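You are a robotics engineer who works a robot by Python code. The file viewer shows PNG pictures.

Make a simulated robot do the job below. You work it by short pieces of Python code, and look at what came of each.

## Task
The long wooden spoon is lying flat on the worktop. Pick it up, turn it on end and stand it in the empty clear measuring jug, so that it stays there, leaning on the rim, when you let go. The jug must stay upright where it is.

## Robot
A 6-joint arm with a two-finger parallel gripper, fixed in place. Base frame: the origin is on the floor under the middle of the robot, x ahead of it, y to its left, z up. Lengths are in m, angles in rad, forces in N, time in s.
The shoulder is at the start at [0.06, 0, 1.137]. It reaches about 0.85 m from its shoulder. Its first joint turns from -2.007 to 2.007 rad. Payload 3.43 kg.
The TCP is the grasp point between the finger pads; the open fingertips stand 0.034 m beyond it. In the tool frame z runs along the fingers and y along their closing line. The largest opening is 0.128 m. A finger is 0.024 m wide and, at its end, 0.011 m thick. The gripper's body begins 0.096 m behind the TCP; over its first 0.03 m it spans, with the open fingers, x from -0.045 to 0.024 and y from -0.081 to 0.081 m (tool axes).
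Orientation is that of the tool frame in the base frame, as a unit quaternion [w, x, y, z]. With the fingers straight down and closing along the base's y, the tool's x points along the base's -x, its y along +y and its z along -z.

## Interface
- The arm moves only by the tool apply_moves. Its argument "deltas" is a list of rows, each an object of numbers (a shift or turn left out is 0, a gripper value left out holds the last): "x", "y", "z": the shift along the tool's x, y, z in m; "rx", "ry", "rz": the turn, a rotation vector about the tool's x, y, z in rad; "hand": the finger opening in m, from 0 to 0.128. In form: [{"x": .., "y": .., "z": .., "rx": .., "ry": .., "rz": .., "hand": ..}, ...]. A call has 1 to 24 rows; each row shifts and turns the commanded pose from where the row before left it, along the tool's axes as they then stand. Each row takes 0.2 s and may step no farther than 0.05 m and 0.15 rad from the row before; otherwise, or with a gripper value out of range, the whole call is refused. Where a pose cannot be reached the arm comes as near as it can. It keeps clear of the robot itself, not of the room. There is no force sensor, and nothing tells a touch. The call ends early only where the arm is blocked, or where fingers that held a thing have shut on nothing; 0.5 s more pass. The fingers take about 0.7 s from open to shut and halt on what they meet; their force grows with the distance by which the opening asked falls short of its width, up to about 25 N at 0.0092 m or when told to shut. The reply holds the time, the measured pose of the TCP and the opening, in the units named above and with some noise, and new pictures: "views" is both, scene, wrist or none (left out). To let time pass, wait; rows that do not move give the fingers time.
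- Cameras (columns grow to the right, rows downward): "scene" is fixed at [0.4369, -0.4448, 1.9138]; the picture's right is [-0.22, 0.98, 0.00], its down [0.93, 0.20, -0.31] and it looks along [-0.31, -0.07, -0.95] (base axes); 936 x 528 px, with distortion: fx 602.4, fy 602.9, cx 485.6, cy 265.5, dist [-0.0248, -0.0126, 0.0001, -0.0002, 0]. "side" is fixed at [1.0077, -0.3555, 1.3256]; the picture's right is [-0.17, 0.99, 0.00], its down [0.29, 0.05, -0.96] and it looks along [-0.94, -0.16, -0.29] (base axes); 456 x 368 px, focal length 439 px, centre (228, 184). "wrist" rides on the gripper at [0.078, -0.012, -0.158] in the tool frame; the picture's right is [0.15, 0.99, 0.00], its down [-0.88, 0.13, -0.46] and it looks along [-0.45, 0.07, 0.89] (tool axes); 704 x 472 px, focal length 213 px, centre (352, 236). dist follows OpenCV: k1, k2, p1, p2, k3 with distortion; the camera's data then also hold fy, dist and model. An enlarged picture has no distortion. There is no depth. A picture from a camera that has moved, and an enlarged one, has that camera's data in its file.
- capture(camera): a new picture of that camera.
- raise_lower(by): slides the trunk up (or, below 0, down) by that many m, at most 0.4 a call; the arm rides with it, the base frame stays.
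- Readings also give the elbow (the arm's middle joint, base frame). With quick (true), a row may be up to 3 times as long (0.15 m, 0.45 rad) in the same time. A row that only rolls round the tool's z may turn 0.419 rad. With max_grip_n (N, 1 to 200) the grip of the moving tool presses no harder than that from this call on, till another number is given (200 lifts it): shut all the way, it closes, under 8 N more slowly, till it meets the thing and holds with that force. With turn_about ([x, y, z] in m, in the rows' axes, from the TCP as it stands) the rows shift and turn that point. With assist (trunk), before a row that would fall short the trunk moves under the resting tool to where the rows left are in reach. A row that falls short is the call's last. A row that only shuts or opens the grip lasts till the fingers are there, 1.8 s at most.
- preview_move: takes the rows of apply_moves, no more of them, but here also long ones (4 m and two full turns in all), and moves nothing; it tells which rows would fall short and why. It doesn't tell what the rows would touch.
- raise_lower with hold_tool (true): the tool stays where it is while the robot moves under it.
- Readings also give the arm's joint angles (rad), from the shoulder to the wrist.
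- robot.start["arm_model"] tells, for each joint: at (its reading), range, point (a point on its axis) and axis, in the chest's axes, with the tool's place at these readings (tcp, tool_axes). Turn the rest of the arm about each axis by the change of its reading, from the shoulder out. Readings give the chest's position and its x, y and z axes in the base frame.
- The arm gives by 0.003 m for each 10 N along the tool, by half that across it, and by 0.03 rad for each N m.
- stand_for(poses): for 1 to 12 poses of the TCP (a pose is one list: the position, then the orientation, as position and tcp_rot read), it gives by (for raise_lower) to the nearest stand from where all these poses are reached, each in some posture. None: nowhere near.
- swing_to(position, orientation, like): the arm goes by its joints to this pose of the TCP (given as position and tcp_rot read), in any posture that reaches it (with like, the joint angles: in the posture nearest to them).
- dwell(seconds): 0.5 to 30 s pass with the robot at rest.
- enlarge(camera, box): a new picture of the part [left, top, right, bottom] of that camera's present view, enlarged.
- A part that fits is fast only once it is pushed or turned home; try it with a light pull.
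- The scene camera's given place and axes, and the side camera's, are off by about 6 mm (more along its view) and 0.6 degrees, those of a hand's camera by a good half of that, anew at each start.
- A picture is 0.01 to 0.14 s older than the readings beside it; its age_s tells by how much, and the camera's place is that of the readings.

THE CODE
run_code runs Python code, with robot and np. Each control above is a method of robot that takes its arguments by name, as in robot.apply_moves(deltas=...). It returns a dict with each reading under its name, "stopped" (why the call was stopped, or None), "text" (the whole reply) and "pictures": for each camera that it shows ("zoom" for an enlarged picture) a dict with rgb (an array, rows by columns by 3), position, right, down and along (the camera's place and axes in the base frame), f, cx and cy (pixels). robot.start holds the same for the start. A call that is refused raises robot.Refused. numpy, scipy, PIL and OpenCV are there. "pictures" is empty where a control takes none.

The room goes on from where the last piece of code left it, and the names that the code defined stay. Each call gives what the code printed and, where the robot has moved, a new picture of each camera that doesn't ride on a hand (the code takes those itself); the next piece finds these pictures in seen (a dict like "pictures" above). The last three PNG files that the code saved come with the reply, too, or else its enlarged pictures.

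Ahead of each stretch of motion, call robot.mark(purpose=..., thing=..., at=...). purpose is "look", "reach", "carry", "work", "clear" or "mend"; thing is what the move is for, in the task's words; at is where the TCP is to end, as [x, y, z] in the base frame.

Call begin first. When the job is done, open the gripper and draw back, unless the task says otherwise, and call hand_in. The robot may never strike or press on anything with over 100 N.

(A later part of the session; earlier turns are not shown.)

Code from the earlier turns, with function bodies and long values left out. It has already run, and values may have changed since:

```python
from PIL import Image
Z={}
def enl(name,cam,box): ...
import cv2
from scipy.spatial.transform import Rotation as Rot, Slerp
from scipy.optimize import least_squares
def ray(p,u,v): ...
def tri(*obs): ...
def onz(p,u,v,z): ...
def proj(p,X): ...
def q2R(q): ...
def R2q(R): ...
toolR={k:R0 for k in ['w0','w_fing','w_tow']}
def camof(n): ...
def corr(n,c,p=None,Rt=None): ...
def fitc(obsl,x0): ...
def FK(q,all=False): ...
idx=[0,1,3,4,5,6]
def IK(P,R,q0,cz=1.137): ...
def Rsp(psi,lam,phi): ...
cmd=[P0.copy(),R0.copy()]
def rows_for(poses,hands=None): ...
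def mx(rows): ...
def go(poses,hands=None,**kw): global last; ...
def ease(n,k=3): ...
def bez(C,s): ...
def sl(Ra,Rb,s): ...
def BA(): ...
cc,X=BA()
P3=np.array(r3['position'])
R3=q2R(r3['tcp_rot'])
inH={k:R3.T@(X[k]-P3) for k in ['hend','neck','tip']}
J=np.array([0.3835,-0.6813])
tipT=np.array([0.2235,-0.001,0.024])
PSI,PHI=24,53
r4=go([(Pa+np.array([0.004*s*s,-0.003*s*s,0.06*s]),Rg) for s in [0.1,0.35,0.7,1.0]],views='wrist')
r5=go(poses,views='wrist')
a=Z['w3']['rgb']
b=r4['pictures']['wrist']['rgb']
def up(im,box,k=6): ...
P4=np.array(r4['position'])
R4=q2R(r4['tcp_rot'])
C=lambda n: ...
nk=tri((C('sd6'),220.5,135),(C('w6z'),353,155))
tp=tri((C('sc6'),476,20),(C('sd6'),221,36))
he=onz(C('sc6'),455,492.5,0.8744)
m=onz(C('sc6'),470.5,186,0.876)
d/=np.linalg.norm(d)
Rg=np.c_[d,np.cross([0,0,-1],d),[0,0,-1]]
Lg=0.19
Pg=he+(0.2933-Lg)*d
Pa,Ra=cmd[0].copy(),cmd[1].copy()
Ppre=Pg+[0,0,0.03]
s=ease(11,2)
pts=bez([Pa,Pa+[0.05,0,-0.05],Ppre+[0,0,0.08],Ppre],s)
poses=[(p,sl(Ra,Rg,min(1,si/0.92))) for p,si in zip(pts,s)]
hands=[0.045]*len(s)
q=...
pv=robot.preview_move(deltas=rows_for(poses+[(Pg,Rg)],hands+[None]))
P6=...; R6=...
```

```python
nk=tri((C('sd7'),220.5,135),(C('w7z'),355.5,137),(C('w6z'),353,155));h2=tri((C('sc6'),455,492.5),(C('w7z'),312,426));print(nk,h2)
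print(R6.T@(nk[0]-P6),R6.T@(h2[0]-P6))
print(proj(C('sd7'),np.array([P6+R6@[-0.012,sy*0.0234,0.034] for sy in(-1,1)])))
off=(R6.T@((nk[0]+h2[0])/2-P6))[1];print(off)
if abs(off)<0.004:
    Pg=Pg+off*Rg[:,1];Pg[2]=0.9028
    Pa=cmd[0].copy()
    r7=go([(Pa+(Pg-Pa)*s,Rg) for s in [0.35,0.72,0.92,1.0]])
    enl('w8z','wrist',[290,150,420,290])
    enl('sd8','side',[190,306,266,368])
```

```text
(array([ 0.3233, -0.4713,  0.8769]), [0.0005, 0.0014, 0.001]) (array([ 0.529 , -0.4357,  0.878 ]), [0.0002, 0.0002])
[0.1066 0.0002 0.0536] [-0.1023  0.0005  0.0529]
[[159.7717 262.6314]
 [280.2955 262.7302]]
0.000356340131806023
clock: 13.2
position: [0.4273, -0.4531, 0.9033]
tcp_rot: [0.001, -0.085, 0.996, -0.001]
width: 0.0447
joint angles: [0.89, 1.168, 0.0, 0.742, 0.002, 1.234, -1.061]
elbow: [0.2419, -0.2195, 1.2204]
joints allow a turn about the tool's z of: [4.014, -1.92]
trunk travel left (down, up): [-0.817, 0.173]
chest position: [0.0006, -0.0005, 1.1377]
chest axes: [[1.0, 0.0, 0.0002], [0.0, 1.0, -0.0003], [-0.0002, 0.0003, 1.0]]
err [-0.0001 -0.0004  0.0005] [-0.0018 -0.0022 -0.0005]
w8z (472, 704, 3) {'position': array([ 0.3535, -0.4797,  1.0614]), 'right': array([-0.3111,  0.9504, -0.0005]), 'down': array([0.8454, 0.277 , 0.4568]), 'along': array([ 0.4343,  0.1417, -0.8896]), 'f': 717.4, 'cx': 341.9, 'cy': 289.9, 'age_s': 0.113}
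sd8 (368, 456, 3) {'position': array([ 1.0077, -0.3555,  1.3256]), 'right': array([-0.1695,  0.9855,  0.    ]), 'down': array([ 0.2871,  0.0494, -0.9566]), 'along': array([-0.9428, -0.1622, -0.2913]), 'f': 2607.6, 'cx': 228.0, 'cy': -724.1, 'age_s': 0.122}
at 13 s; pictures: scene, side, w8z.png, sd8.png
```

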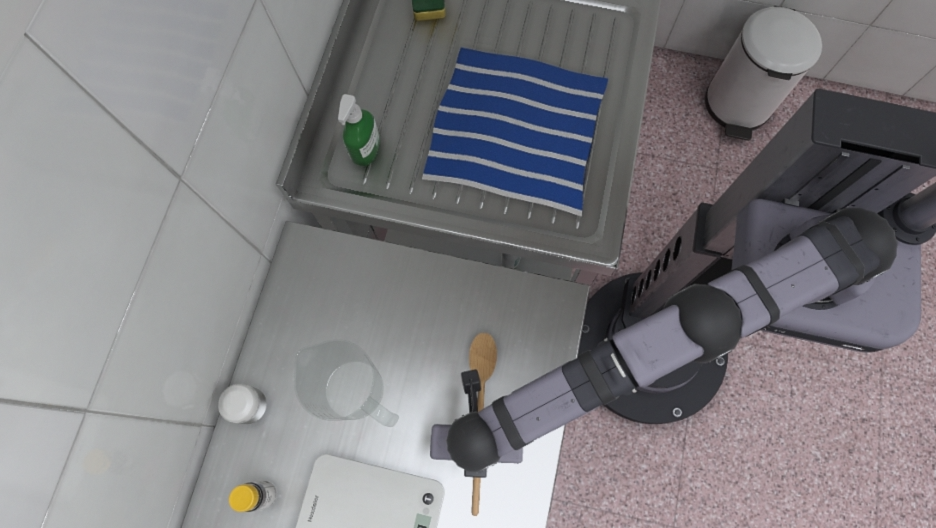

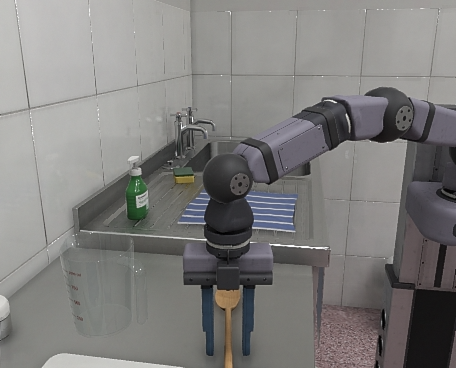

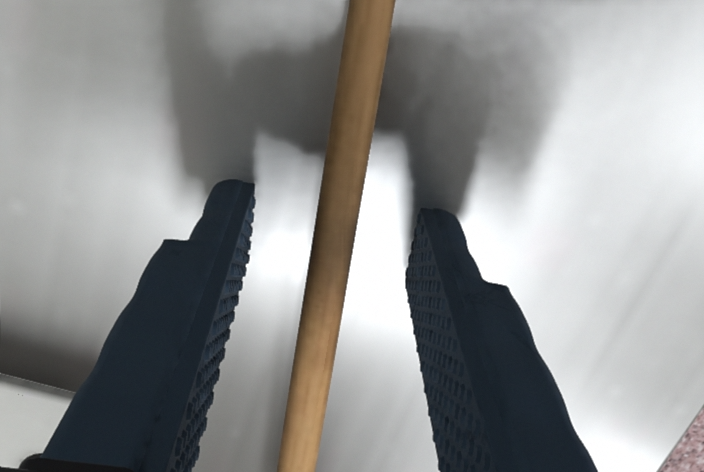

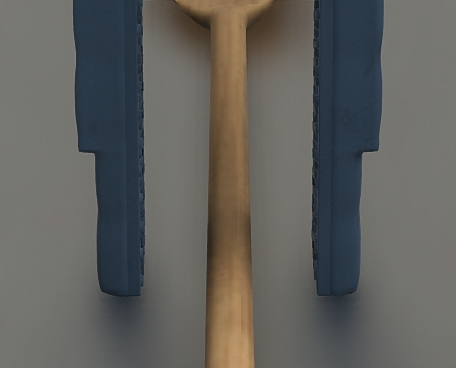

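```python
Pg=Pg-[0,0,0.0018]
r8=go([(Pg,Rg),(Pg,Rg)],[0.03,0.0])
P8=np.array(r8['position']);R8=q2R(r8['tcp_rot'])
enl('w9z','wrist',[250,0,480,320]);toolR['w9z']=R8
enl('sd9','side',[190,306,266,368])
enl('sd9b','side',[180,275,280,368])
```

```text
clock: 13.9
position: [0.4277, -0.4538, 0.9035]
tcp_rot: [0.001, -0.084, 0.996, -0.001]
width: 0.0108
joint angles: [0.888, 1.161, 0.0, 0.754, 0.0, 1.225, -1.059]
elbow: [0.2379, -0.2226, 1.2242]
joints allow a turn about the tool's z of: [4.014, -1.92]
trunk travel left (down, up): [-0.817, 0.173]
chest position: [0.0004, -0.0004, 1.1377]
chest axes: [[1.0, 0.0, 0.0004], [0.0, 1.0, -0.0004], [-0.0004, 0.0004, 1.0]]
err [ 0.0003 -0.0011  0.0025] [-0.0018 -0.0022 -0.0025]
w9z (472, 704, 3) {'position': array([ 0.3525, -0.4771,  1.0621]), 'right': array([-0.3127,  0.9499, -0.0038]), 'down': array([0.8442, 0.2798, 0.4572]), 'along': array([ 0.4354,  0.1396, -0.8893]), 'f': 313.9, 'cx': 332.8, 'cy': 348.1, 'age_s': 0.111}
sd9 (368, 456, 3) {'position': array([ 1.0077, -0.3555,  1.3256]), 'right': array([-0.1695,  0.9855,  0.    ]), 'down': array([ 0.2871,  0.0494, -0.9566]), 'along': array([-0.9428, -0.1622, -0.2913]), 'f': 2607.6, 'cx': 228.0, 'cy': -724.1, 'age_s': 0.12}
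sd9b (368, 456, 3) {'position': array([ 1.0077, -0.3555,  1.3256]), 'right': array([-0.1695,  0.9855,  0.    ]), 'down': array([ 0.2871,  0.0494, -0.9566]), 'along': array([-0.9428, -0.1622, -0.2913]), 'f': 1738.4, 'cx': 220.1, 'cy': -360.1, 'age_s': 0.12}
at 14 s; pictures: scene, side, w9z.png, sd9.png, sd9b.png
```

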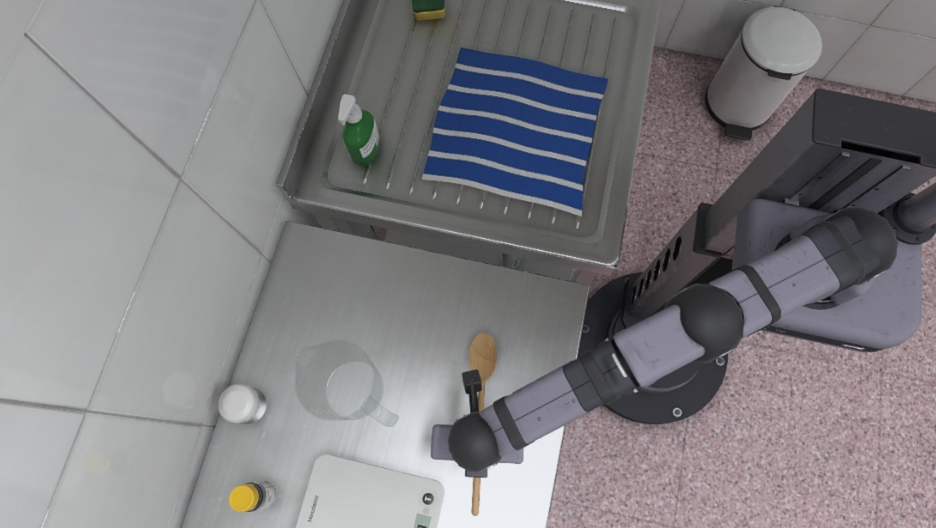

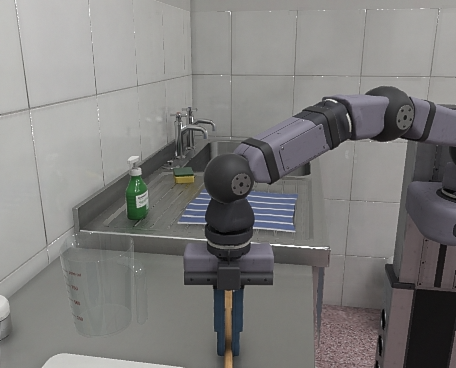

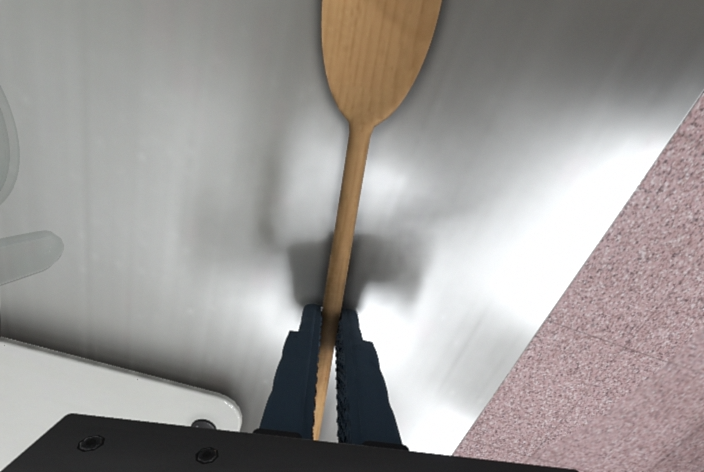

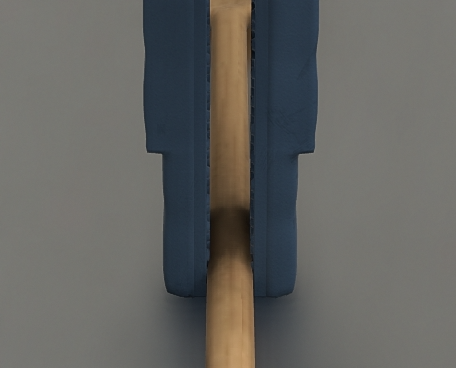

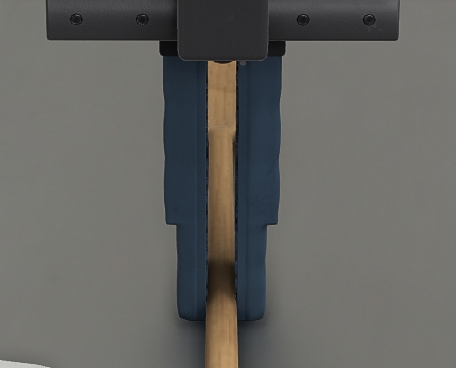

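```python
zt=0.8695
tipT=np.array([0.190,0,0.0225]);neckT=np.array([0.1065,0,0.026]);hendT=np.array([-0.103,0,0.0272])
print(R8.T@(onz(C('w9z'),361.5,123,0.8775)-P8),R8.T@(onz(C('sc6'),476,20,0.881)-P8))
th,ph=np.meshgrid(np.linspace(0,2*np.pi,49),np.linspace(0,np.pi/2,8))
bowl=np.c_[(0.148+0.042*np.cos(th)*np.cos(ph)).ravel(),(0.0243*np.sin(th)*np.cos(ph)).ravel(),(0.0225+0.0115*np.sin(ph)).ravel()]
R2_,t=Rsp(PSI,10,PHI);P2_=np.r_[J,1.045]-0.005*t-R2_@tipT
R4_,t=Rsp(PSI,32,PHI);P4_=np.r_[J,0.877]-0.038*t-R4_@tipT
tip0=Pg+Rg@tipT
s=ease(14)
poses=[]
for si in s:
    R=sl(Rg,R2_,0.8*si)
    p=tip0+np.array([0.035,-0.035,0])*si**2-R@tipT
    p[2]=zt+0.002*min(1,si*5)+0.012*max(0,(si-0.75)/0.25)**2-(bowl@R.T)[:,2].min()
    poses.append((p,R))
print(mx(rows_for(poses)))
q=r8['joint angles']
for p,r in poses:
    q,e=IK(p,r,q)
    fl=min((p+r@[a,b,0.034])[2] for a in(-.012,.012) for b in(-.017,.017))
    print(p,'tip',p+r@tipT,'gz %.2f fing %.4f cam %.3f'%(-r[2,2],fl-zt,(p+r@[0.078,-0.012,-0.158])[2]),q[idx],round(e,4))
print(robot.preview_move(deltas=rows_for(poses))['text'])
```

```text
[0.1079 0.0009 0.0258] [ 0.1903 -0.0015  0.0222]
(np.float64(0.017731176991234558), np.float64(0.10822733957740731))
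[ 0.427  -0.4542  0.9078] tip [ 0.2402 -0.485   0.8801] gz 1.00 fing 0.0037 cam 1.064 [ 0.8989  1.1205  0.8175  0.0195  1.1801 -1.0681] 0.0
[ 0.4258 -0.4572  0.9167] tip [ 0.2404 -0.4851  0.8788] gz 1.00 fing 0.0118 cam 1.068 [ 0.9194  1.0532  0.9212  0.0616  1.0979 -1.0899] 0.0
[ 0.4232 -0.4617  0.9307] tip [ 0.241  -0.4857  0.8774] gz 0.98 fing 0.0246 cam 1.074 [ 0.952   0.9649  1.0538  0.1342  0.9887 -1.136 ] 0.0
[ 0.4188 -0.4669  0.947 ] tip [ 0.2422 -0.4869  0.8762] gz 0.96 fing 0.0401 cam 1.080 [ 0.9928  0.8758  1.1865  0.2374  0.8773 -1.2127] 0.0
[ 0.4131 -0.472   0.9629] tip [ 0.2439 -0.4886  0.8752] gz 0.93 fing 0.0555 cam 1.083 [ 1.0362  0.7992  1.3031  0.3662  0.7819 -1.3186] 0.0
[ 0.4061 -0.477   0.9784] tip [ 0.2462 -0.4909  0.8744] gz 0.88 fing 0.0709 cam 1.085 [ 1.0821  0.7337  1.4073  0.5258  0.7055 -1.4582] 0.0
[ 0.3981 -0.4818  0.993 ] tip [ 0.2489 -0.4937  0.8738] gz 0.83 fing 0.0860 cam 1.085 [ 1.1301  0.6791  1.5013  0.7177  0.6524 -1.6322] 0.0
[ 0.389  -0.4864  1.0066] tip [ 0.2523 -0.497   0.8732] gz 0.77 fing 0.1004 cam 1.083 [ 1.1795  0.6357  1.5863  0.9348  0.6277 -1.8334] 0.0
[ 0.3791 -0.4908  1.0192] tip [ 0.2561 -0.5009  0.8729] gz 0.70 fing 0.1143 cam 1.078 [ 1.2297  0.6035  1.6627  1.1589  0.635  -2.043 ] 0.0
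[ 0.3685 -0.4951  1.0303] tip [ 0.2605 -0.5053  0.8727] gz 0.62 fing 0.1271 cam 1.072 [ 1.2796  0.5836  1.7309  1.3697  0.6729 -2.2405] 0.0
[ 0.3574 -0.4991  1.0417] tip [ 0.2655 -0.5102  0.8743] gz 0.54 fing 0.1406 cam 1.065 [ 1.3282  0.5726  1.7898  1.5479  0.7371 -2.4046] 0.0
[ 0.3476 -0.5023  1.0525] tip [ 0.2701 -0.5149  0.878 ] gz 0.46 fing 0.1535 cam 1.060 [ 1.3679  0.5683  1.833   1.6713  0.8069 -2.5136] 0.0
[ 0.341  -0.5044  1.0601] tip [ 0.2735 -0.5182  0.8816] gz 0.41 fing 0.1626 cam 1.058 [ 1.3929  0.5677  1.8583  1.7407  0.8583 -2.5716] 0.0
[ 0.3377 -0.5055  1.0641] tip [ 0.2752 -0.52    0.8838] gz 0.38 fing 0.1674 cam 1.056 [ 1.405   0.5681  1.87    1.7722  0.8849 -2.5968] 0.0
every row is in reach
at 14 s; pictures: scene, side
```

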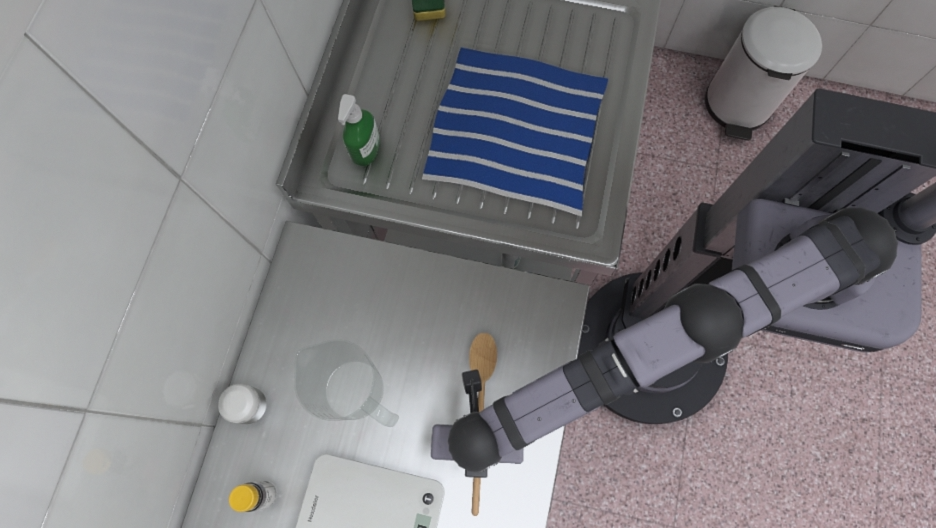

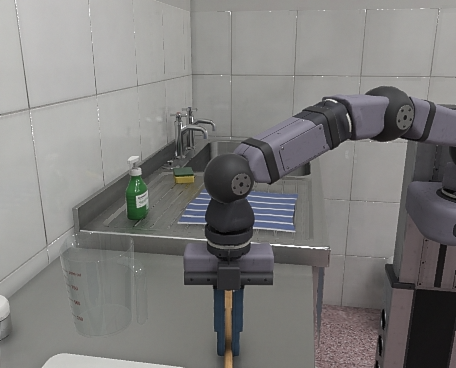

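```python
s=ease(17)
poses=[]
for si in s:
    R=sl(Rg,R2_,0.8*si)
    p=tip0+np.array([0.035,-0.035,0])*si**2-R@tipT
    p[2]=zt+0.002*min(1,si*8)+0.004*si+0.012*max(0,(si-0.75)/0.25)**2-(bowl@R.T)[:,2].min()
    poses.append((p,R))
robot.mark(purpose='carry',thing='long wooden spoon',at=[float(v) for v in P4_])
r9=go(poses)
P9=np.array(r9['position']);R9=q2R(r9['tcp_rot'])
enl('w10z','wrist',[250,0,480,320]);toolR['w10z']=R9
enl('sd10','side',[130,140,290,300])
print(proj(C('sd10'),np.array([P9+R9@v for v in [tipT,neckT,hendT]])))
```

```text
clock: 17.8
position: [0.3372, -0.505, 1.0673]
tcp_rot: [0.528, 0.097, 0.825, -0.176]
width: 0.0108
joint angles: [1.405, 0.562, 0.0, 1.868, 1.761, 0.887, -2.58]
elbow: [0.091, -0.1829, 1.3704]
joints allow a turn about the tool's z of: [5.585, -0.349]
trunk travel left (down, up): [-0.817, 0.173]
chest position: [0.0008, -0.0007, 1.1377]
chest axes: [[1.0, 0.0, 0.0], [0.0, 1.0, -0.0001], [0.0, 0.0001, 1.0]]
err [-0.0005  0.0005 -0.0008] [ 0.0044 -0.0049  0.0008]
w10z (472, 704, 3) {'position': array([ 0.1688, -0.4557,  1.0587]), 'right': array([ 0.2773,  0.9065, -0.3181]), 'down': array([0.0382, 0.3205, 0.9465]), 'along': array([ 0.96  , -0.2747,  0.0543]), 'f': 313.9, 'cx': 332.8, 'cy': 348.1, 'age_s': 0.116}
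sd10 (368, 456, 3) {'position': array([ 1.0077, -0.3555,  1.3256]), 'right': array([-0.1695,  0.9855,  0.    ]), 'down': array([ 0.2871,  0.0494, -0.9566]), 'along': array([-0.9428, -0.1622, -0.2913]), 'f': 1010.4, 'cx': 269.4, 'cy': 101.2, 'age_s': 0.125}
[[222.5913 341.8617]
 [212.0858 282.343 ]
 [184.3017  78.9076]]
at 18 s; pictures: scene, side, w10z.png, sd10.png
```

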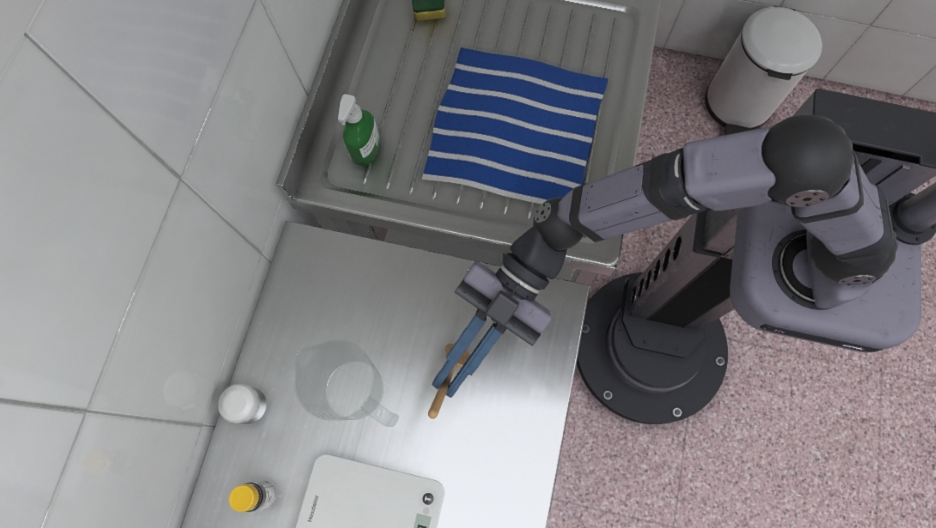

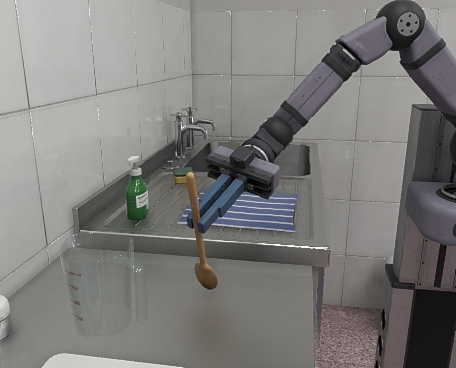

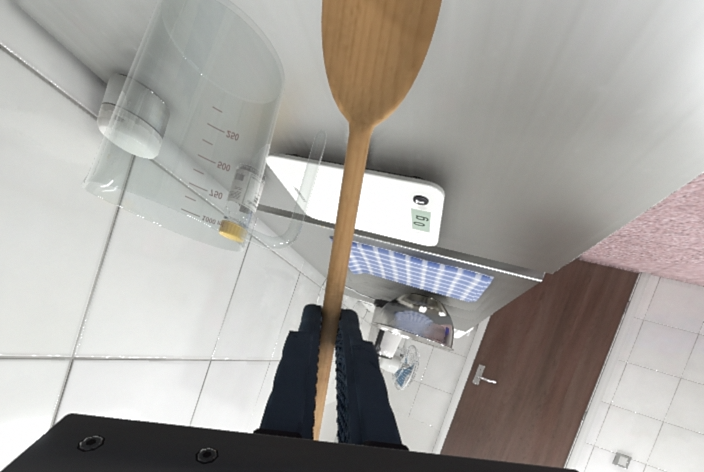

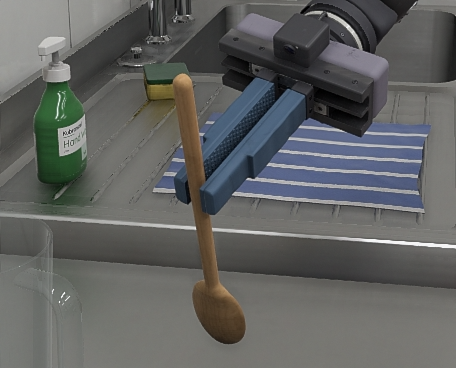

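```python
Pa,Ra=cmd[0].copy(),cmd[1].copy();ta=Pa+Ra@tipT;tb=P2_+R2_@tipT
s=ease(14)
tp=bez([ta,ta+[0.015,-0.02,0.13],tb+[-0.06,0.095,0.01],tb],s)
poses=[]
for p,si in zip(tp,s):
    R=sl(Ra,R2_,1-(1-si)**2);poses.append((p-R@tipT,R))
q=r9['joint angles'];ok=True
for p,r in poses:
    q,e=IK(p,r,q);B=p+bowl@r.T;rad=np.linalg.norm(B[:,:2]-J,axis=1)
    cl=np.min(np.hypot(np.maximum(rad-0.06,0),np.maximum(B[:,2]-1.015,0)));ok&=cl>0.02 and e<1e-3
    print(p,p+r@tipT,'clear %.3f'%cl,q[idx])
pv=robot.preview_move(deltas=rows_for(poses));print(pv['text'],mx(rows_for(poses)))
if ok and 'every row' in pv['text']:
    r10=go(poses)
    P10=np.array(r10['position']);R10=q2R(r10['tcp_rot'])
    enl('w11z','wrist',[250,0,480,320]);toolR['w11z']=R10
    enl('sd11','side',[30,165,170,285])
    enl('sc11','scene',[250,320,450,440])
    for n in ['sd11','sc11']:print(n,proj(C(n),np.array([P10+R10@v for v in [tipT,neckT,hendT]])))
```

```text
[ 0.3361 -0.5062  1.0758] [ 0.276  -0.5211  0.8948] clear 0.106 [ 1.411   0.5466  1.8715  1.7668  0.8932 -2.5762]
[ 0.333  -0.508   1.0912] [ 0.2778 -0.5236  0.9087] clear 0.104 [ 1.4219  0.5236  1.874   1.7715  0.9118 -2.5588]
[ 0.3293 -0.5114  1.1136] [ 0.281  -0.5281  0.9293] clear 0.100 [ 1.4354  0.4933  1.8702  1.7769  0.935  -2.528 ]
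[ 0.3265 -0.5168  1.1388] [ 0.2855 -0.5348  0.9528] clear 0.093 [ 1.4466  0.4656  1.8535  1.7812  0.9547 -2.486 ]
[ 0.3257 -0.5242  1.1626] [ 0.2912 -0.5435  0.9754] clear 0.085 [ 1.4525  0.4486  1.8217  1.7836  0.9659 -2.4387]
[ 0.3271 -0.5344  1.1844] [ 0.2984 -0.5548  0.9963] clear 0.076 [ 1.4527  0.4454  1.7727  1.7844  0.9687 -2.3874]
[ 0.3311 -0.5476  1.2032] [ 0.3074 -0.5691  1.0146] clear 0.064 [ 1.4473  0.4594  1.705   1.7839  0.9634 -2.3345]
[ 0.3377 -0.5639  1.2178] [ 0.3182 -0.5863  1.0288] clear 0.051 [ 1.4369  0.4926  1.619   1.7817  0.9513 -2.2822]
[ 0.3464 -0.5826  1.2278] [ 0.3303 -0.6057  1.0386] clear 0.038 [ 1.4233  0.5433  1.5171  1.7766  0.9343 -2.231 ]
[ 0.3567 -0.6026  1.2335] [ 0.3431 -0.6263  1.0441] clear 0.030 [ 1.4081  0.6083  1.4012  1.7656  0.914  -2.1783]
[ 0.3681 -0.6231  1.2358] [ 0.3562 -0.6473  1.0464] clear 0.031 [ 1.3922  0.6855  1.2695  1.7445  0.8914 -2.1183]
[ 0.3785 -0.641   1.2358] [ 0.3676 -0.6653  1.0463] clear 0.031 [ 1.3785  0.7618  1.1398  1.7139  0.8708 -2.0552]
[ 0.3858 -0.6529  1.235 ] [ 0.3751 -0.6773  1.0456] clear 0.030 [ 1.3694  0.8194  1.0407  1.6843  0.857  -2.0032]
[ 0.3896 -0.6589  1.2345] [ 0.3789 -0.6833  1.045 ] clear 0.030 [ 1.3649  0.8508  0.9858  1.6659  0.8502 -1.9731]
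every row is in reach (np.float64(0.02589843709254047), np.float64(0.043629146267142135))
clock: 21.0
position: [0.3903, -0.6614, 1.2345]
tcp_rot: [0.634, 0.138, 0.73, -0.215]
width: 0.0108
joint angles: [1.363, 0.857, 0.0, 0.977, 1.667, 0.848, -1.972]
elbow: [0.1106, -0.2419, 1.305]
joints allow a turn about the tool's z of: [4.887, -1.047]
trunk travel left (down, up): [-0.817, 0.173]
chest position: [0.0008, -0.0008, 1.1377]
chest axes: [[1.0, 0.0, 0.0], [0.0, 1.0, 0.0], [0.0, 0.0, 1.0]]
err [ 0.0007 -0.0025  0.    ] [-0.0006 -0.0006 -0.0003]
w11z (472, 704, 3) {'position': array([ 0.2379, -0.5982,  1.1757]), 'right': array([ 0.4463,  0.8494, -0.2818]), 'down': array([-0.1943,  0.3993,  0.896 ]), 'along': array([ 0.8736, -0.3451,  0.3432]), 'f': 313.9, 'cx': 332.8, 'cy': 348.1, 'age_s': 0.106}
sd11 (368, 456, 3) {'position': array([ 1.0077, -0.3555,  1.3256]), 'right': array([-0.1695,  0.9855,  0.    ]), 'down': array([ 0.2871,  0.0494, -0.9566]), 'along': array([-0.9428, -0.1622, -0.2913]), 'f': 1347.2, 'cx': 620.5, 'cy': 58.3, 'age_s': 0.115}
sc11 (526, 936, 3) {'position': array([ 0.4369, -0.4448,  1.9138]), 'right': array([-0.2152,  0.9766,  0.    ]), 'down': array([ 0.9271,  0.2043, -0.3143]), 'along': array([-0.307 , -0.0677, -0.9493]), 'f': 2617.8, 'cx': 1060.5, 'cy': -236.7, 'age_s': 0.138}
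sd11 [[ 210.3796  190.0762]
 [ 189.7154   53.4612]
 [ 140.8352 -372.534 ]]
sc11 [[370.1855 232.4242]
 [299.5619 252.1758]
 [ 57.1353 300.5939]]
at 21 s; pictures: scene, side, w11z.png, sd11.png, sc11.png
```

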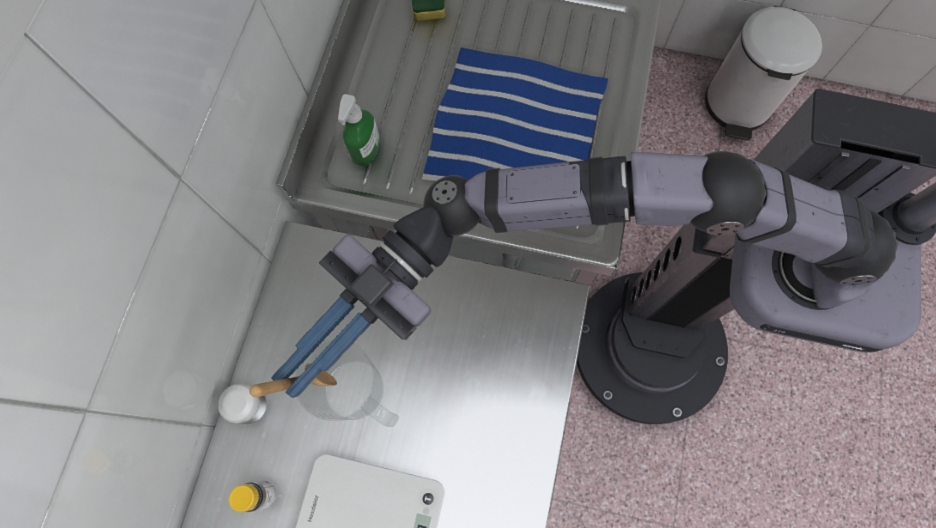

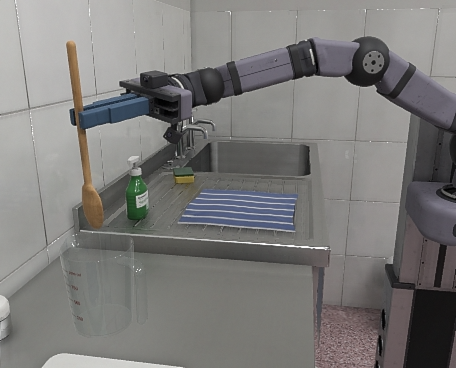

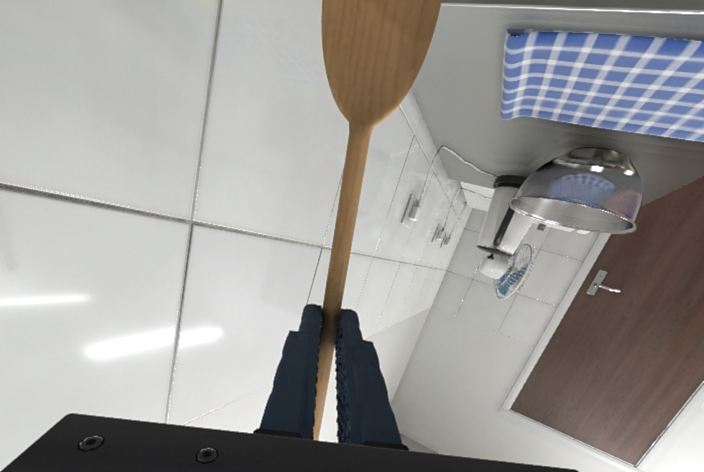

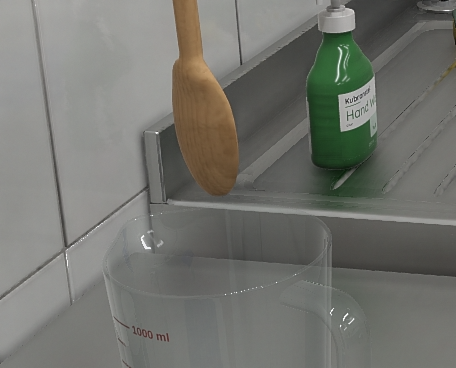

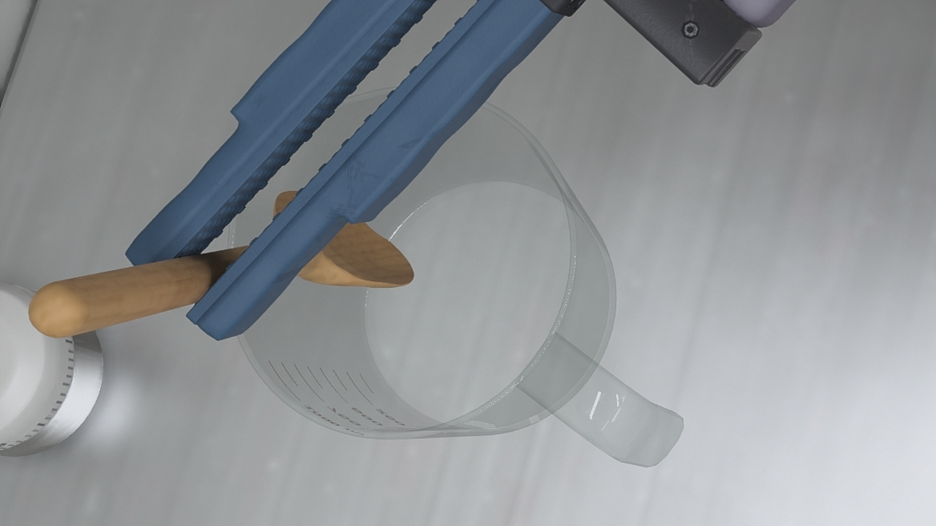

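```python
def mkbowl(roll=0.0,dy=0.0,dx=0.0,dz=0.0):
    B=bowl.copy()-[0,0,0.026];B=B@Rot.from_rotvec([roll,0,0]).as_matrix().T
    return B+[dx,dy,0.026+dz]
from scipy.spatial import ConvexHull
sil=[('sd11',P10,R10,[(173,72),(173,105),(178,145),(190,175),(207,192),(222,195),(234,185),(239,160),(236,125),(225,95),(210,71)]),
('sc11',P10,R10,[(274,205),(280,193),(292,191),(368,225),(395,247),(412,268),(413,280),(400,287),(360,287),(320,283)]),
('sd10',P9,R9,[(193,292),(196,315),(208,334),(228,344),(241,339),(246,325),(240,305),(227,289)]),
('w11z',P10,R10,[(322,20),(324,65),(333,100),(439,10),(428,55),(408,95)])]
def silres(x):
    B=mkbowl(*x);r=[]
    for n,P,R,pts in sil:
        H=ConvexHull(proj(C(n),P+B@R.T)).equations
        sc=np.linalg.norm(P+R@[0.148,0,0.026]-C(n)['position'])/C(n)['f']*1000
        r+=[np.max(H[:,:2]@p+H[:,2])*sc for p in pts]
    return np.array(r)
sb=least_squares(silres,[0.05,0,0,0],x_scale=[0.1,.002,.002,.002]);print(sb.x,np.round(sb.fun,1))
B2=mkbowl(*sb.x)
hand_ax=neckT+np.linspace(0,1,200)[:,None]*(hendT-neckT)
zf,zr=0.8731,1.0125
def rin(z): return 0.047+(0.057-0.047)*(z-zf)/(zr-zf)
def clear(P,R,w=0.011):
    B=P+B2@R.T;H=P+hand_ax@R.T
    wall=np.min(rin(B[:,2])-np.linalg.norm(B[:,:2]-J,axis=1));fl=B[:,2].min()-zf
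    rimc=np.min(np.hypot(np.linalg.norm(H[:,:2]-J,axis=1)-0.057,H[:,2]-zr))-0.0058
    F=np.array([[a,sy*(w/2+b),c] for a in(-.012,.012) for sy in(-1,1) for b in(0,.007,.014) for c in np.linspace(-0.096,0.034,27)]);F=P+F@R.T
    fc=np.min(np.hypot(np.linalg.norm(F[:,:2]-J,axis=1)-0.059,np.maximum(F[:,2]-zr,0)))
    return np.array([wall,fl,rimc,fc,F[:,2].min()-zr,np.linalg.norm((P+R@[0.078,-0.012,-0.158])[:2]-J)])
for lam in [28,29,30,31,32,33]:
    for off in [-0.034,-0.037]:
        R,t=Rsp(PSI,lam,PHI);P=np.r_[J,0.879]+off*t-R@tipT;print(lam,off,clear(P,R),clear(P,R,0.04)[3:5])
```

```text
[-0.0637  0.0019  0.0009 -0.0006] [ 0.7 -1.4 -0.4  0.5  0.4  0.7  0.9  0.6  0.3 -1.3 -2.9  0.1  0.3  0.2  0.9  1.2  1.3  0.4 -1.7 -2.2  1.8  1.3  0.4 -0.1 -1.8 -2.1 -1.  -1.  -1.6
 -2.1 -0.6  1.  -0.1  1.7  2.1]
28 -0.034 [0.008  0.0036 0.0094 0.0166 0.0131 0.1616] [0.0166 0.0077]
28 -0.037 [0.0051 0.0036 0.012  0.0151 0.0131 0.1632] [0.0151 0.0077]
29 -0.034 [0.0082 0.0036 0.0066 0.0162 0.0113 0.1602] [0.0166 0.0057]
29 -0.037 [0.0053 0.0036 0.0092 0.0149 0.0113 0.1617] [0.0149 0.0057]
30 -0.034 [0.0084 0.0035 0.0038 0.0159 0.0094 0.1588] [0.0167 0.0036]
30 -0.037 [0.0055 0.0035 0.0064 0.0144 0.0094 0.1603] [0.0149 0.0036]
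31 -0.034 [0.0086 0.0034 0.001  0.0158 0.0075 0.1574] [0.017  0.0015]
31 -0.037 [0.0057 0.0034 0.0036 0.0142 0.0075 0.1589] [0.0151 0.0015]
32 -0.034 [ 0.0089  0.0033 -0.0018  0.0155  0.0055  0.1561] [ 0.0175 -0.0006]
32 -0.037 [0.0059 0.0033 0.0007 0.0141 0.0055 0.1575] [ 0.0154 -0.0006]
33 -0.034 [ 0.0091  0.0032 -0.0046  0.0154  0.0035  0.1548] [ 0.0183 -0.0028]
33 -0.037 [ 0.0061  0.0032 -0.0021  0.0138  0.0035  0.1562] [ 0.016  -0.0028]
at 21 s; pictures: none, as the robot has not moved
```

```python
v=np.array([.3,.6,.9,1,1,1,1,1,1,.95,.85,.7,.55,.4,.25,.12]);s=np.cumsum(v)/v.sum()
poses=[];q=r10['joint angles'];ok=True
for si in s:
    R,t=Rsp(PSI,10+21.5*si**1.2,PHI);p=np.r_[J,1.045+(0.8785-1.045)*si]+(-0.005-0.034*si**1.8)*t-R@tipT
    poses.append((p,R));q,e=IK(p,R,q);c=clear(p,R);ok&=e<1e-3 and c[:4].min()>0.002;print(p,c,q[idx])
pv=robot.preview_move(deltas=rows_for(poses));print(pv['text'],mx(rows_for(poses)))
if ok and 'every row' in pv['text']:
    robot.mark(purpose='carry',thing='long wooden spoon',at=[float(v) for v in poses[-1][0]])
    r11=go(poses)
    P11=np.array(r11['position']);R11=q2R(r11['tcp_rot']);print(clear(P11,R11))
    enl('w12z','wrist',[250,0,480,260]);toolR['w12z']=R11
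    enl('sd12','side',[35,215,175,355])
    enl('sc12','scene',[275,320,425,440])
```

```text
[ 0.3903 -0.6586  1.2301] [0.034  0.1664 0.113  0.1996 0.1993 0.1704] [ 1.3632  0.8526  0.9948  1.6725  0.8485 -1.989 ]
[ 0.3923 -0.6577  1.2212] [0.0332 0.1578 0.1045 0.1902 0.19   0.1696] [ 1.3588  0.8559  1.012   1.6829  0.8432 -2.0209]
[ 0.3954 -0.6563  1.2077] [0.0321 0.1448 0.092  0.1759 0.1758 0.1683] [ 1.3514  0.8614  1.0358  1.6958  0.8335 -2.0683]
[ 0.3989 -0.6548  1.1926] [0.0312 0.1304 0.0785 0.1598 0.1598 0.1669] [ 1.3428  0.8687  1.0596  1.7082  0.8211 -2.1205]
[ 0.4023 -0.6533  1.1772] [0.0306 0.116  0.0656 0.1434 0.1434 0.1657] [ 1.334   0.8774  1.0808  1.7195  0.8074 -2.1725]
[ 0.4055 -0.6518  1.1615] [0.0302 0.1016 0.0539 0.1269 0.1268 0.1645] [ 1.3252  0.8875  1.0997  1.7304  0.7926 -2.2246]
[ 0.4085 -0.6505  1.1457] [0.0297 0.0871 0.0443 0.1101 0.1099 0.1634] [ 1.3163  0.8992  1.1162  1.7414  0.7768 -2.2768]
[ 0.4113 -0.6492  1.1295] [0.0264 0.0727 0.0381 0.0931 0.0927 0.1624] [ 1.3075  0.9124  1.1306  1.7528  0.7601 -2.3293]
[ 0.4138 -0.6481  1.1131] [0.0226 0.0583 0.0326 0.076  0.0753 0.1616] [ 1.2988  0.9273  1.1427  1.7647  0.7425 -2.3824]
[ 0.416  -0.6472  1.0972] [0.0185 0.0445 0.0266 0.0597 0.0584 0.1609] [ 1.2906  0.943   1.1521  1.7769  0.7251 -2.4334]
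[ 0.4176 -0.6464  1.0828] [0.0146 0.0322 0.0206 0.0451 0.0432 0.1603] [ 1.2834  0.9584  1.1588  1.7886  0.7091 -2.4795]
[ 0.4189 -0.6459  1.0707] [0.0111 0.022  0.0151 0.0333 0.0304 0.1599] [ 1.2775  0.972   1.163   1.7989  0.6955 -2.518 ]
[ 0.4197 -0.6455  1.0611] [0.0081 0.014  0.0105 0.0247 0.0203 0.1596] [ 1.273   0.9834  1.1655  1.8074  0.6847 -2.5485]
[ 0.4202 -0.6453  1.0541] [0.0059 0.0082 0.007  0.0183 0.0129 0.1594] [ 1.2698  0.992   1.1668  1.8139  0.6767 -2.5709]
[ 0.4206 -0.6451  1.0497] [0.0045 0.0046 0.0047 0.0144 0.0083 0.1593] [ 1.2678  0.9976  1.1674  1.818   0.6717 -2.585 ]
[ 0.4207 -0.6451  1.0476] [0.0038 0.0028 0.0036 0.0126 0.006  0.1592] [ 1.2668  1.0003  1.1676  1.8201  0.6692 -2.5918]
every row is in reach (np.float64(0.016663031811418347), np.float64(0.03530692485052612))
clock: 24.5
position: [0.4213, -0.6446, 1.0486]
tcp_rot: [0.51, 0.054, 0.808, -0.292]
width: 0.0108
joint angles: [1.265, 1.0, 0.0, 1.175, 1.838, 0.667, -2.606]
elbow: [0.1415, -0.2573, 1.2716]
joints allow a turn about the tool's z of: [5.585, -0.349]
trunk travel left (down, up): [-0.817, 0.173]
chest position: [0.0009, -0.0007, 1.1377]
chest axes: [[1.0, 0.0, -0.0001], [0.0, 1.0, -0.0001], [0.0001, 0.0001, 1.0]]
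err [0.0006 0.0005 0.001 ] [-0.0011 -0.0048 -0.0065]
[0.0051 0.0036 0.0035 0.0139 0.0072 0.1593]
w12z (472, 704, 3) {'position': array([ 0.2539, -0.5885,  1.0345]), 'right': array([ 0.3109,  0.7846, -0.5363]), 'down': array([0.1069, 0.5319, 0.8401]), 'along': array([ 0.9444, -0.3185,  0.0815]), 'f': 386.3, 'cx': 328.4, 'cy': 428.4, 'age_s': 0.129}
sd12 (368, 456, 3) {'position': array([ 1.0077, -0.3555,  1.3256]), 'right': array([-0.1695,  0.9855,  0.    ]), 'down': array([ 0.2871,  0.0494, -0.9566]), 'along': array([-0.9428, -0.1622, -0.2913]), 'f': 1154.8, 'cx': 551.3, 'cy': -81.5, 'age_s': 0.138}
sc12 (526, 936, 3) {'position': array([ 0.4369, -0.4448,  1.9138]), 'right': array([-0.2152,  0.9766,  0.    ]), 'down': array([ 0.9271,  0.2043, -0.3143]), 'along': array([-0.307 , -0.0677, -0.9493]), 'f': 2621.5, 'cx': 1060.6, 'cy': -237.1, 'age_s': 0.128}
at 24 s; pictures: scene, side, w12z.png, sd12.png, sc12.png
```

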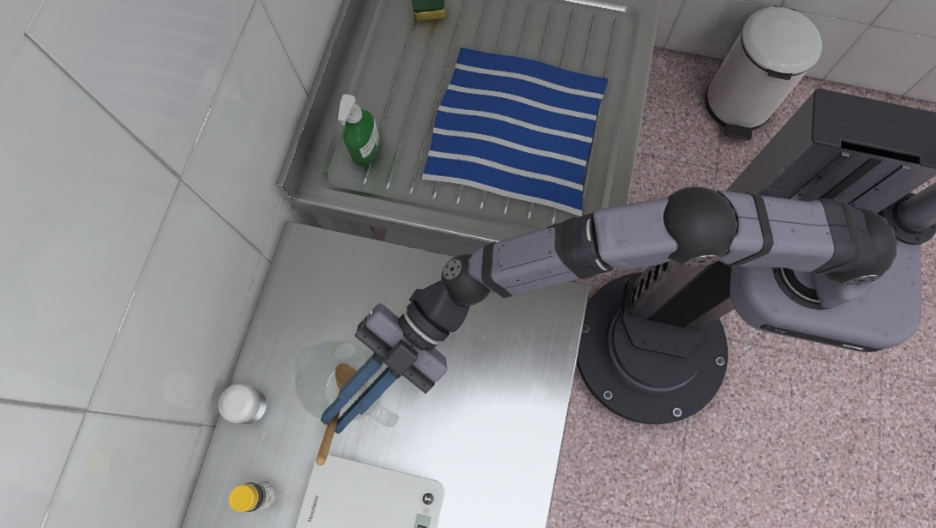

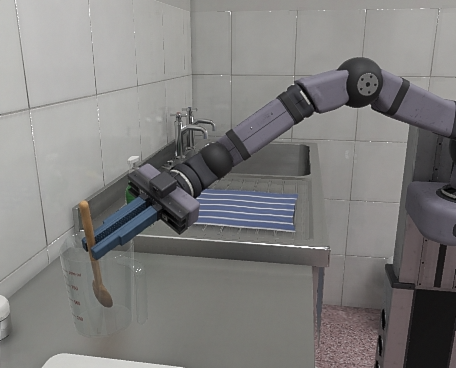

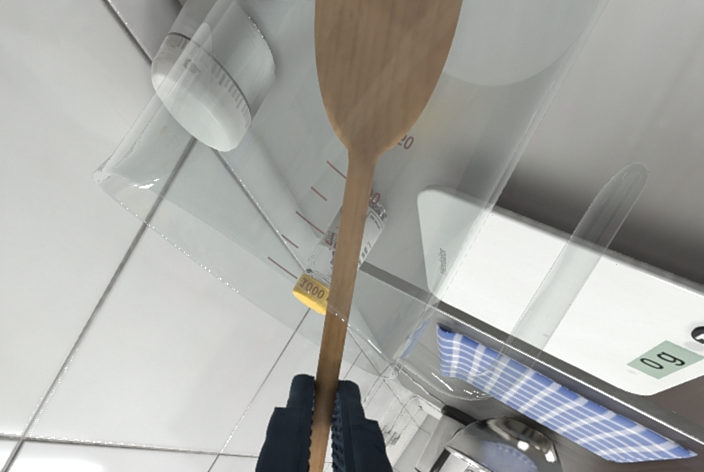

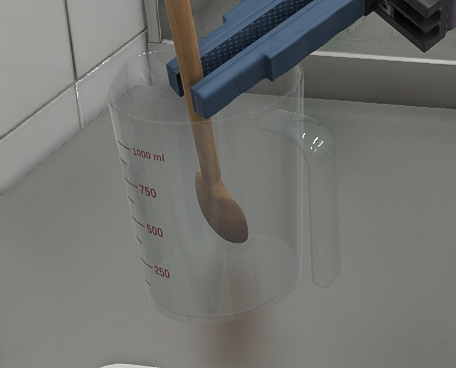

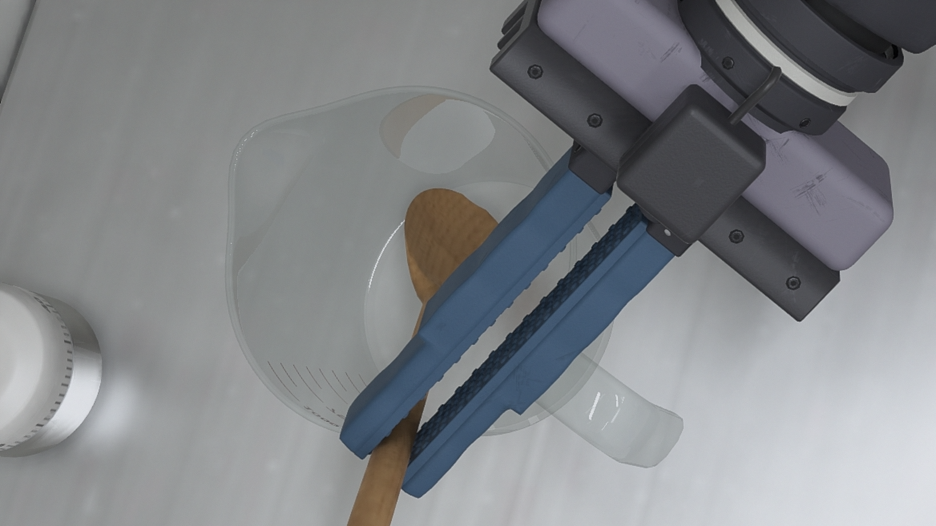

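```python
Pe,Re=cmd[0]-[0,0,0.0025],cmd[1].copy()
Pout=Pe-0.10*Re[:,2]+[0,0,0.07]
robot.mark(purpose='clear',thing='long wooden spoon',at=[float(v) for v in Pout])
r12=go([(Pe,Re)]*4,[None,0.016,0.026,0.04])
enl('w13z','wrist',[250,0,480,260])
enl('sd13','side',[35,195,195,355])
enl('sc13','scene',[275,320,425,480])
```

```text
clock: 25.7
position: [0.4209, -0.6445, 1.0473]
tcp_rot: [0.509, 0.05, 0.809, -0.29]
width: 0.0395
joint angles: [1.269, 1.009, 0.0, 1.161, 1.82, 0.675, -2.594]
elbow: [0.1414, -0.2578, 1.2679]
joints allow a turn about the tool's z of: [5.585, -0.349]
trunk travel left (down, up): [-0.817, 0.173]
chest position: [0.0008, -0.0009, 1.1377]
chest axes: [[1.0, 0.0, 0.0], [0.0, 1.0, 0.0001], [0.0, -0.0001, 1.0]]
err [0.0002 0.0006 0.0022] [-0.0012 -0.0001  0.0015]
w13z (472, 704, 3) {'position': array([ 0.2533, -0.5898,  1.0336]), 'right': array([ 0.3028,  0.7879, -0.5363]), 'down': array([0.1035, 0.5322, 0.8403]), 'along': array([ 0.9474, -0.31  ,  0.0796]), 'f': 386.3, 'cx': 328.4, 'cy': 428.4, 'age_s': 0.108}
sd13 (368, 456, 3) {'position': array([ 1.0077, -0.3555,  1.3256]), 'right': array([-0.1695,  0.9855,  0.    ]), 'down': array([ 0.2871,  0.0494, -0.9566]), 'along': array([-0.9428, -0.1622, -0.2913]), 'f': 1010.4, 'cx': 487.9, 'cy': -25.3, 'age_s': 0.118}
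sc13 (526, 936, 3) {'position': array([ 0.4369, -0.4448,  1.9138]), 'right': array([-0.2152,  0.9766,  0.    ]), 'down': array([ 0.9271,  0.2043, -0.3143]), 'along': array([-0.307 , -0.0677, -0.9493]), 'f': 1963.0, 'cx': 912.2, 'cy': -177.6, 'age_s': 0.107}
at 26 s; pictures: scene, side, w13z.png, sd13.png, sc13.png
```

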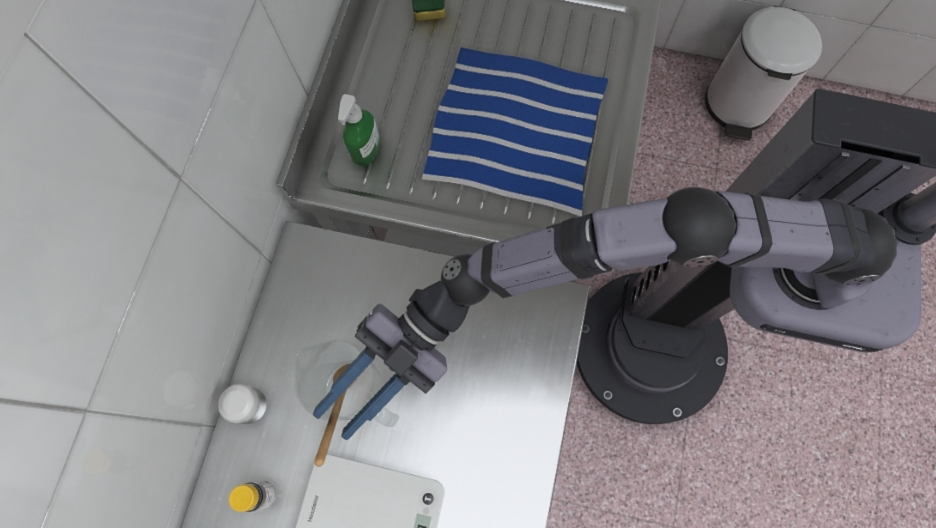

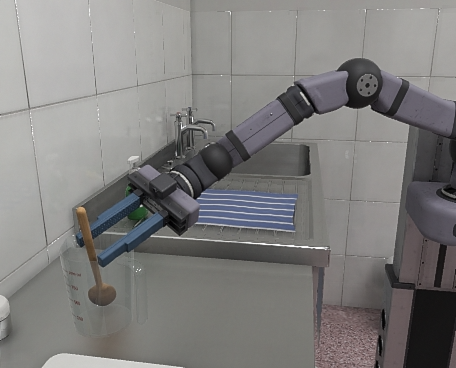

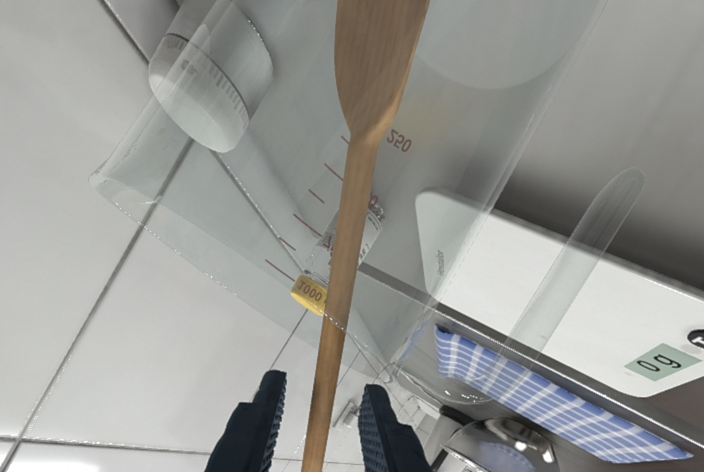

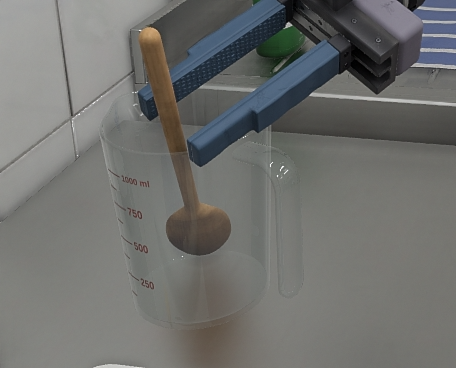

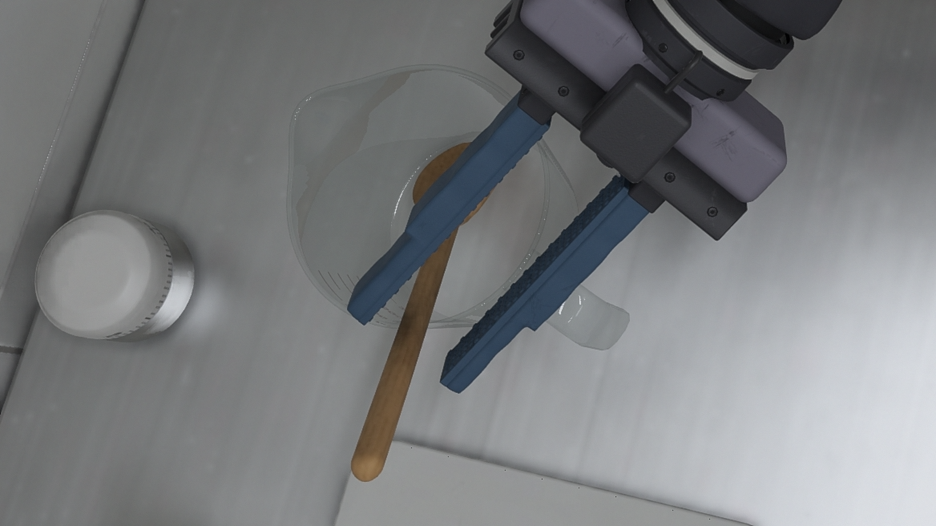

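```python
s=ease(8,2)
pts=bez([Pe,Pe-0.06*Re[:,2]-0.015*Re[:,0],Pout],s)
poses=[(p,Re) for p in pts];hands=[None,None,0.05,0.065,0.08,0.095,0.11,0.128]
q=r12['joint angles'];ok=True
for (p,r),h in zip(poses,hands):
    q,e=IK(p,r,q);c=clear(p,r,h or 0.04)[3:5];print(p,c,q[idx]);ok&=e<1e-3
pv=robot.preview_move(deltas=rows_for(poses,hands));print(pv['text'])
if ok and 'every row' in pv['text']:
    r13=go(poses,hands)
    enl('sd14','side',[35,195,195,355])
    enl('sc14','scene',[275,320,425,440])
```

```text
[ 0.415  -0.6403  1.0497] [0.0138 0.0021] [ 1.2743  0.9736  1.2128  1.8361  0.6799 -2.6179]
[ 0.4039 -0.6314  1.06  ] [0.0201 0.0124] [ 1.2898  0.9139  1.2925  1.8465  0.6974 -2.643 ]
[ 0.3905 -0.6215  1.0743] [0.0327 0.0246] [ 1.3097  0.8445  1.3738  1.8428  0.7159 -2.6538]
[ 0.3778 -0.613   1.09  ] [0.0478 0.0372] [ 1.33    0.7798  1.4378  1.825   0.7313 -2.6464]
[ 0.3657 -0.6056  1.1068] [0.0648 0.0508] [ 1.3505  0.7194  1.4867  1.7962  0.7445 -2.624 ]
[ 0.3543 -0.5993  1.1245] [0.0829 0.0654] [ 1.3709  0.6631  1.5223  1.759   0.7565 -2.5894]
[ 0.3456 -0.5949  1.1391] [0.098  0.0769] [ 1.3871  0.6211  1.5421  1.7244  0.7659 -2.5544]
[ 0.3413 -0.593   1.1465] [0.1063 0.0806] [ 1.3952  0.6012  1.5492  1.7058  0.7707 -2.5348]
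every row is in reach
clock: 27.8
position: [0.3407, -0.5955, 1.1445]
tcp_rot: [0.511, 0.052, 0.808, -0.289]
width: 0.1278
joint angles: [1.398, 0.607, 0.0, 1.548, 1.716, 0.775, -2.543]
elbow: [0.0944, -0.1963, 1.3612]
joints allow a turn about the tool's z of: [5.411, -0.349]
trunk travel left (down, up): [-0.817, 0.173]
chest position: [0.0008, -0.0009, 1.1377]
chest axes: [[1.0, 0.0, 0.0], [0.0, 1.0, 0.0001], [0.0, -0.0001, 1.0]]
err [-0.0006 -0.0025 -0.002 ] [ 0.0017 -0.0056  0.0004]
sd14 (368, 456, 3) {'position': array([ 1.0077, -0.3555,  1.3256]), 'right': array([-0.1695,  0.9855,  0.    ]), 'down': array([ 0.2871,  0.0494, -0.9566]), 'along': array([-0.9428, -0.1622, -0.2913]), 'f': 1010.4, 'cx': 487.9, 'cy': -25.3, 'age_s': 0.128}
sc14 (526, 936, 3) {'position': array([ 0.4369, -0.4448,  1.9138]), 'right': array([-0.2152,  0.9766,  0.    ]), 'down': array([ 0.9271,  0.2043, -0.3143]), 'along': array([-0.307 , -0.0677, -0.9493]), 'f': 2621.5, 'cx': 1060.6, 'cy': -237.1, 'age_s': 0.118}
at 28 s; pictures: scene, side, sd14.png, sc14.png
```

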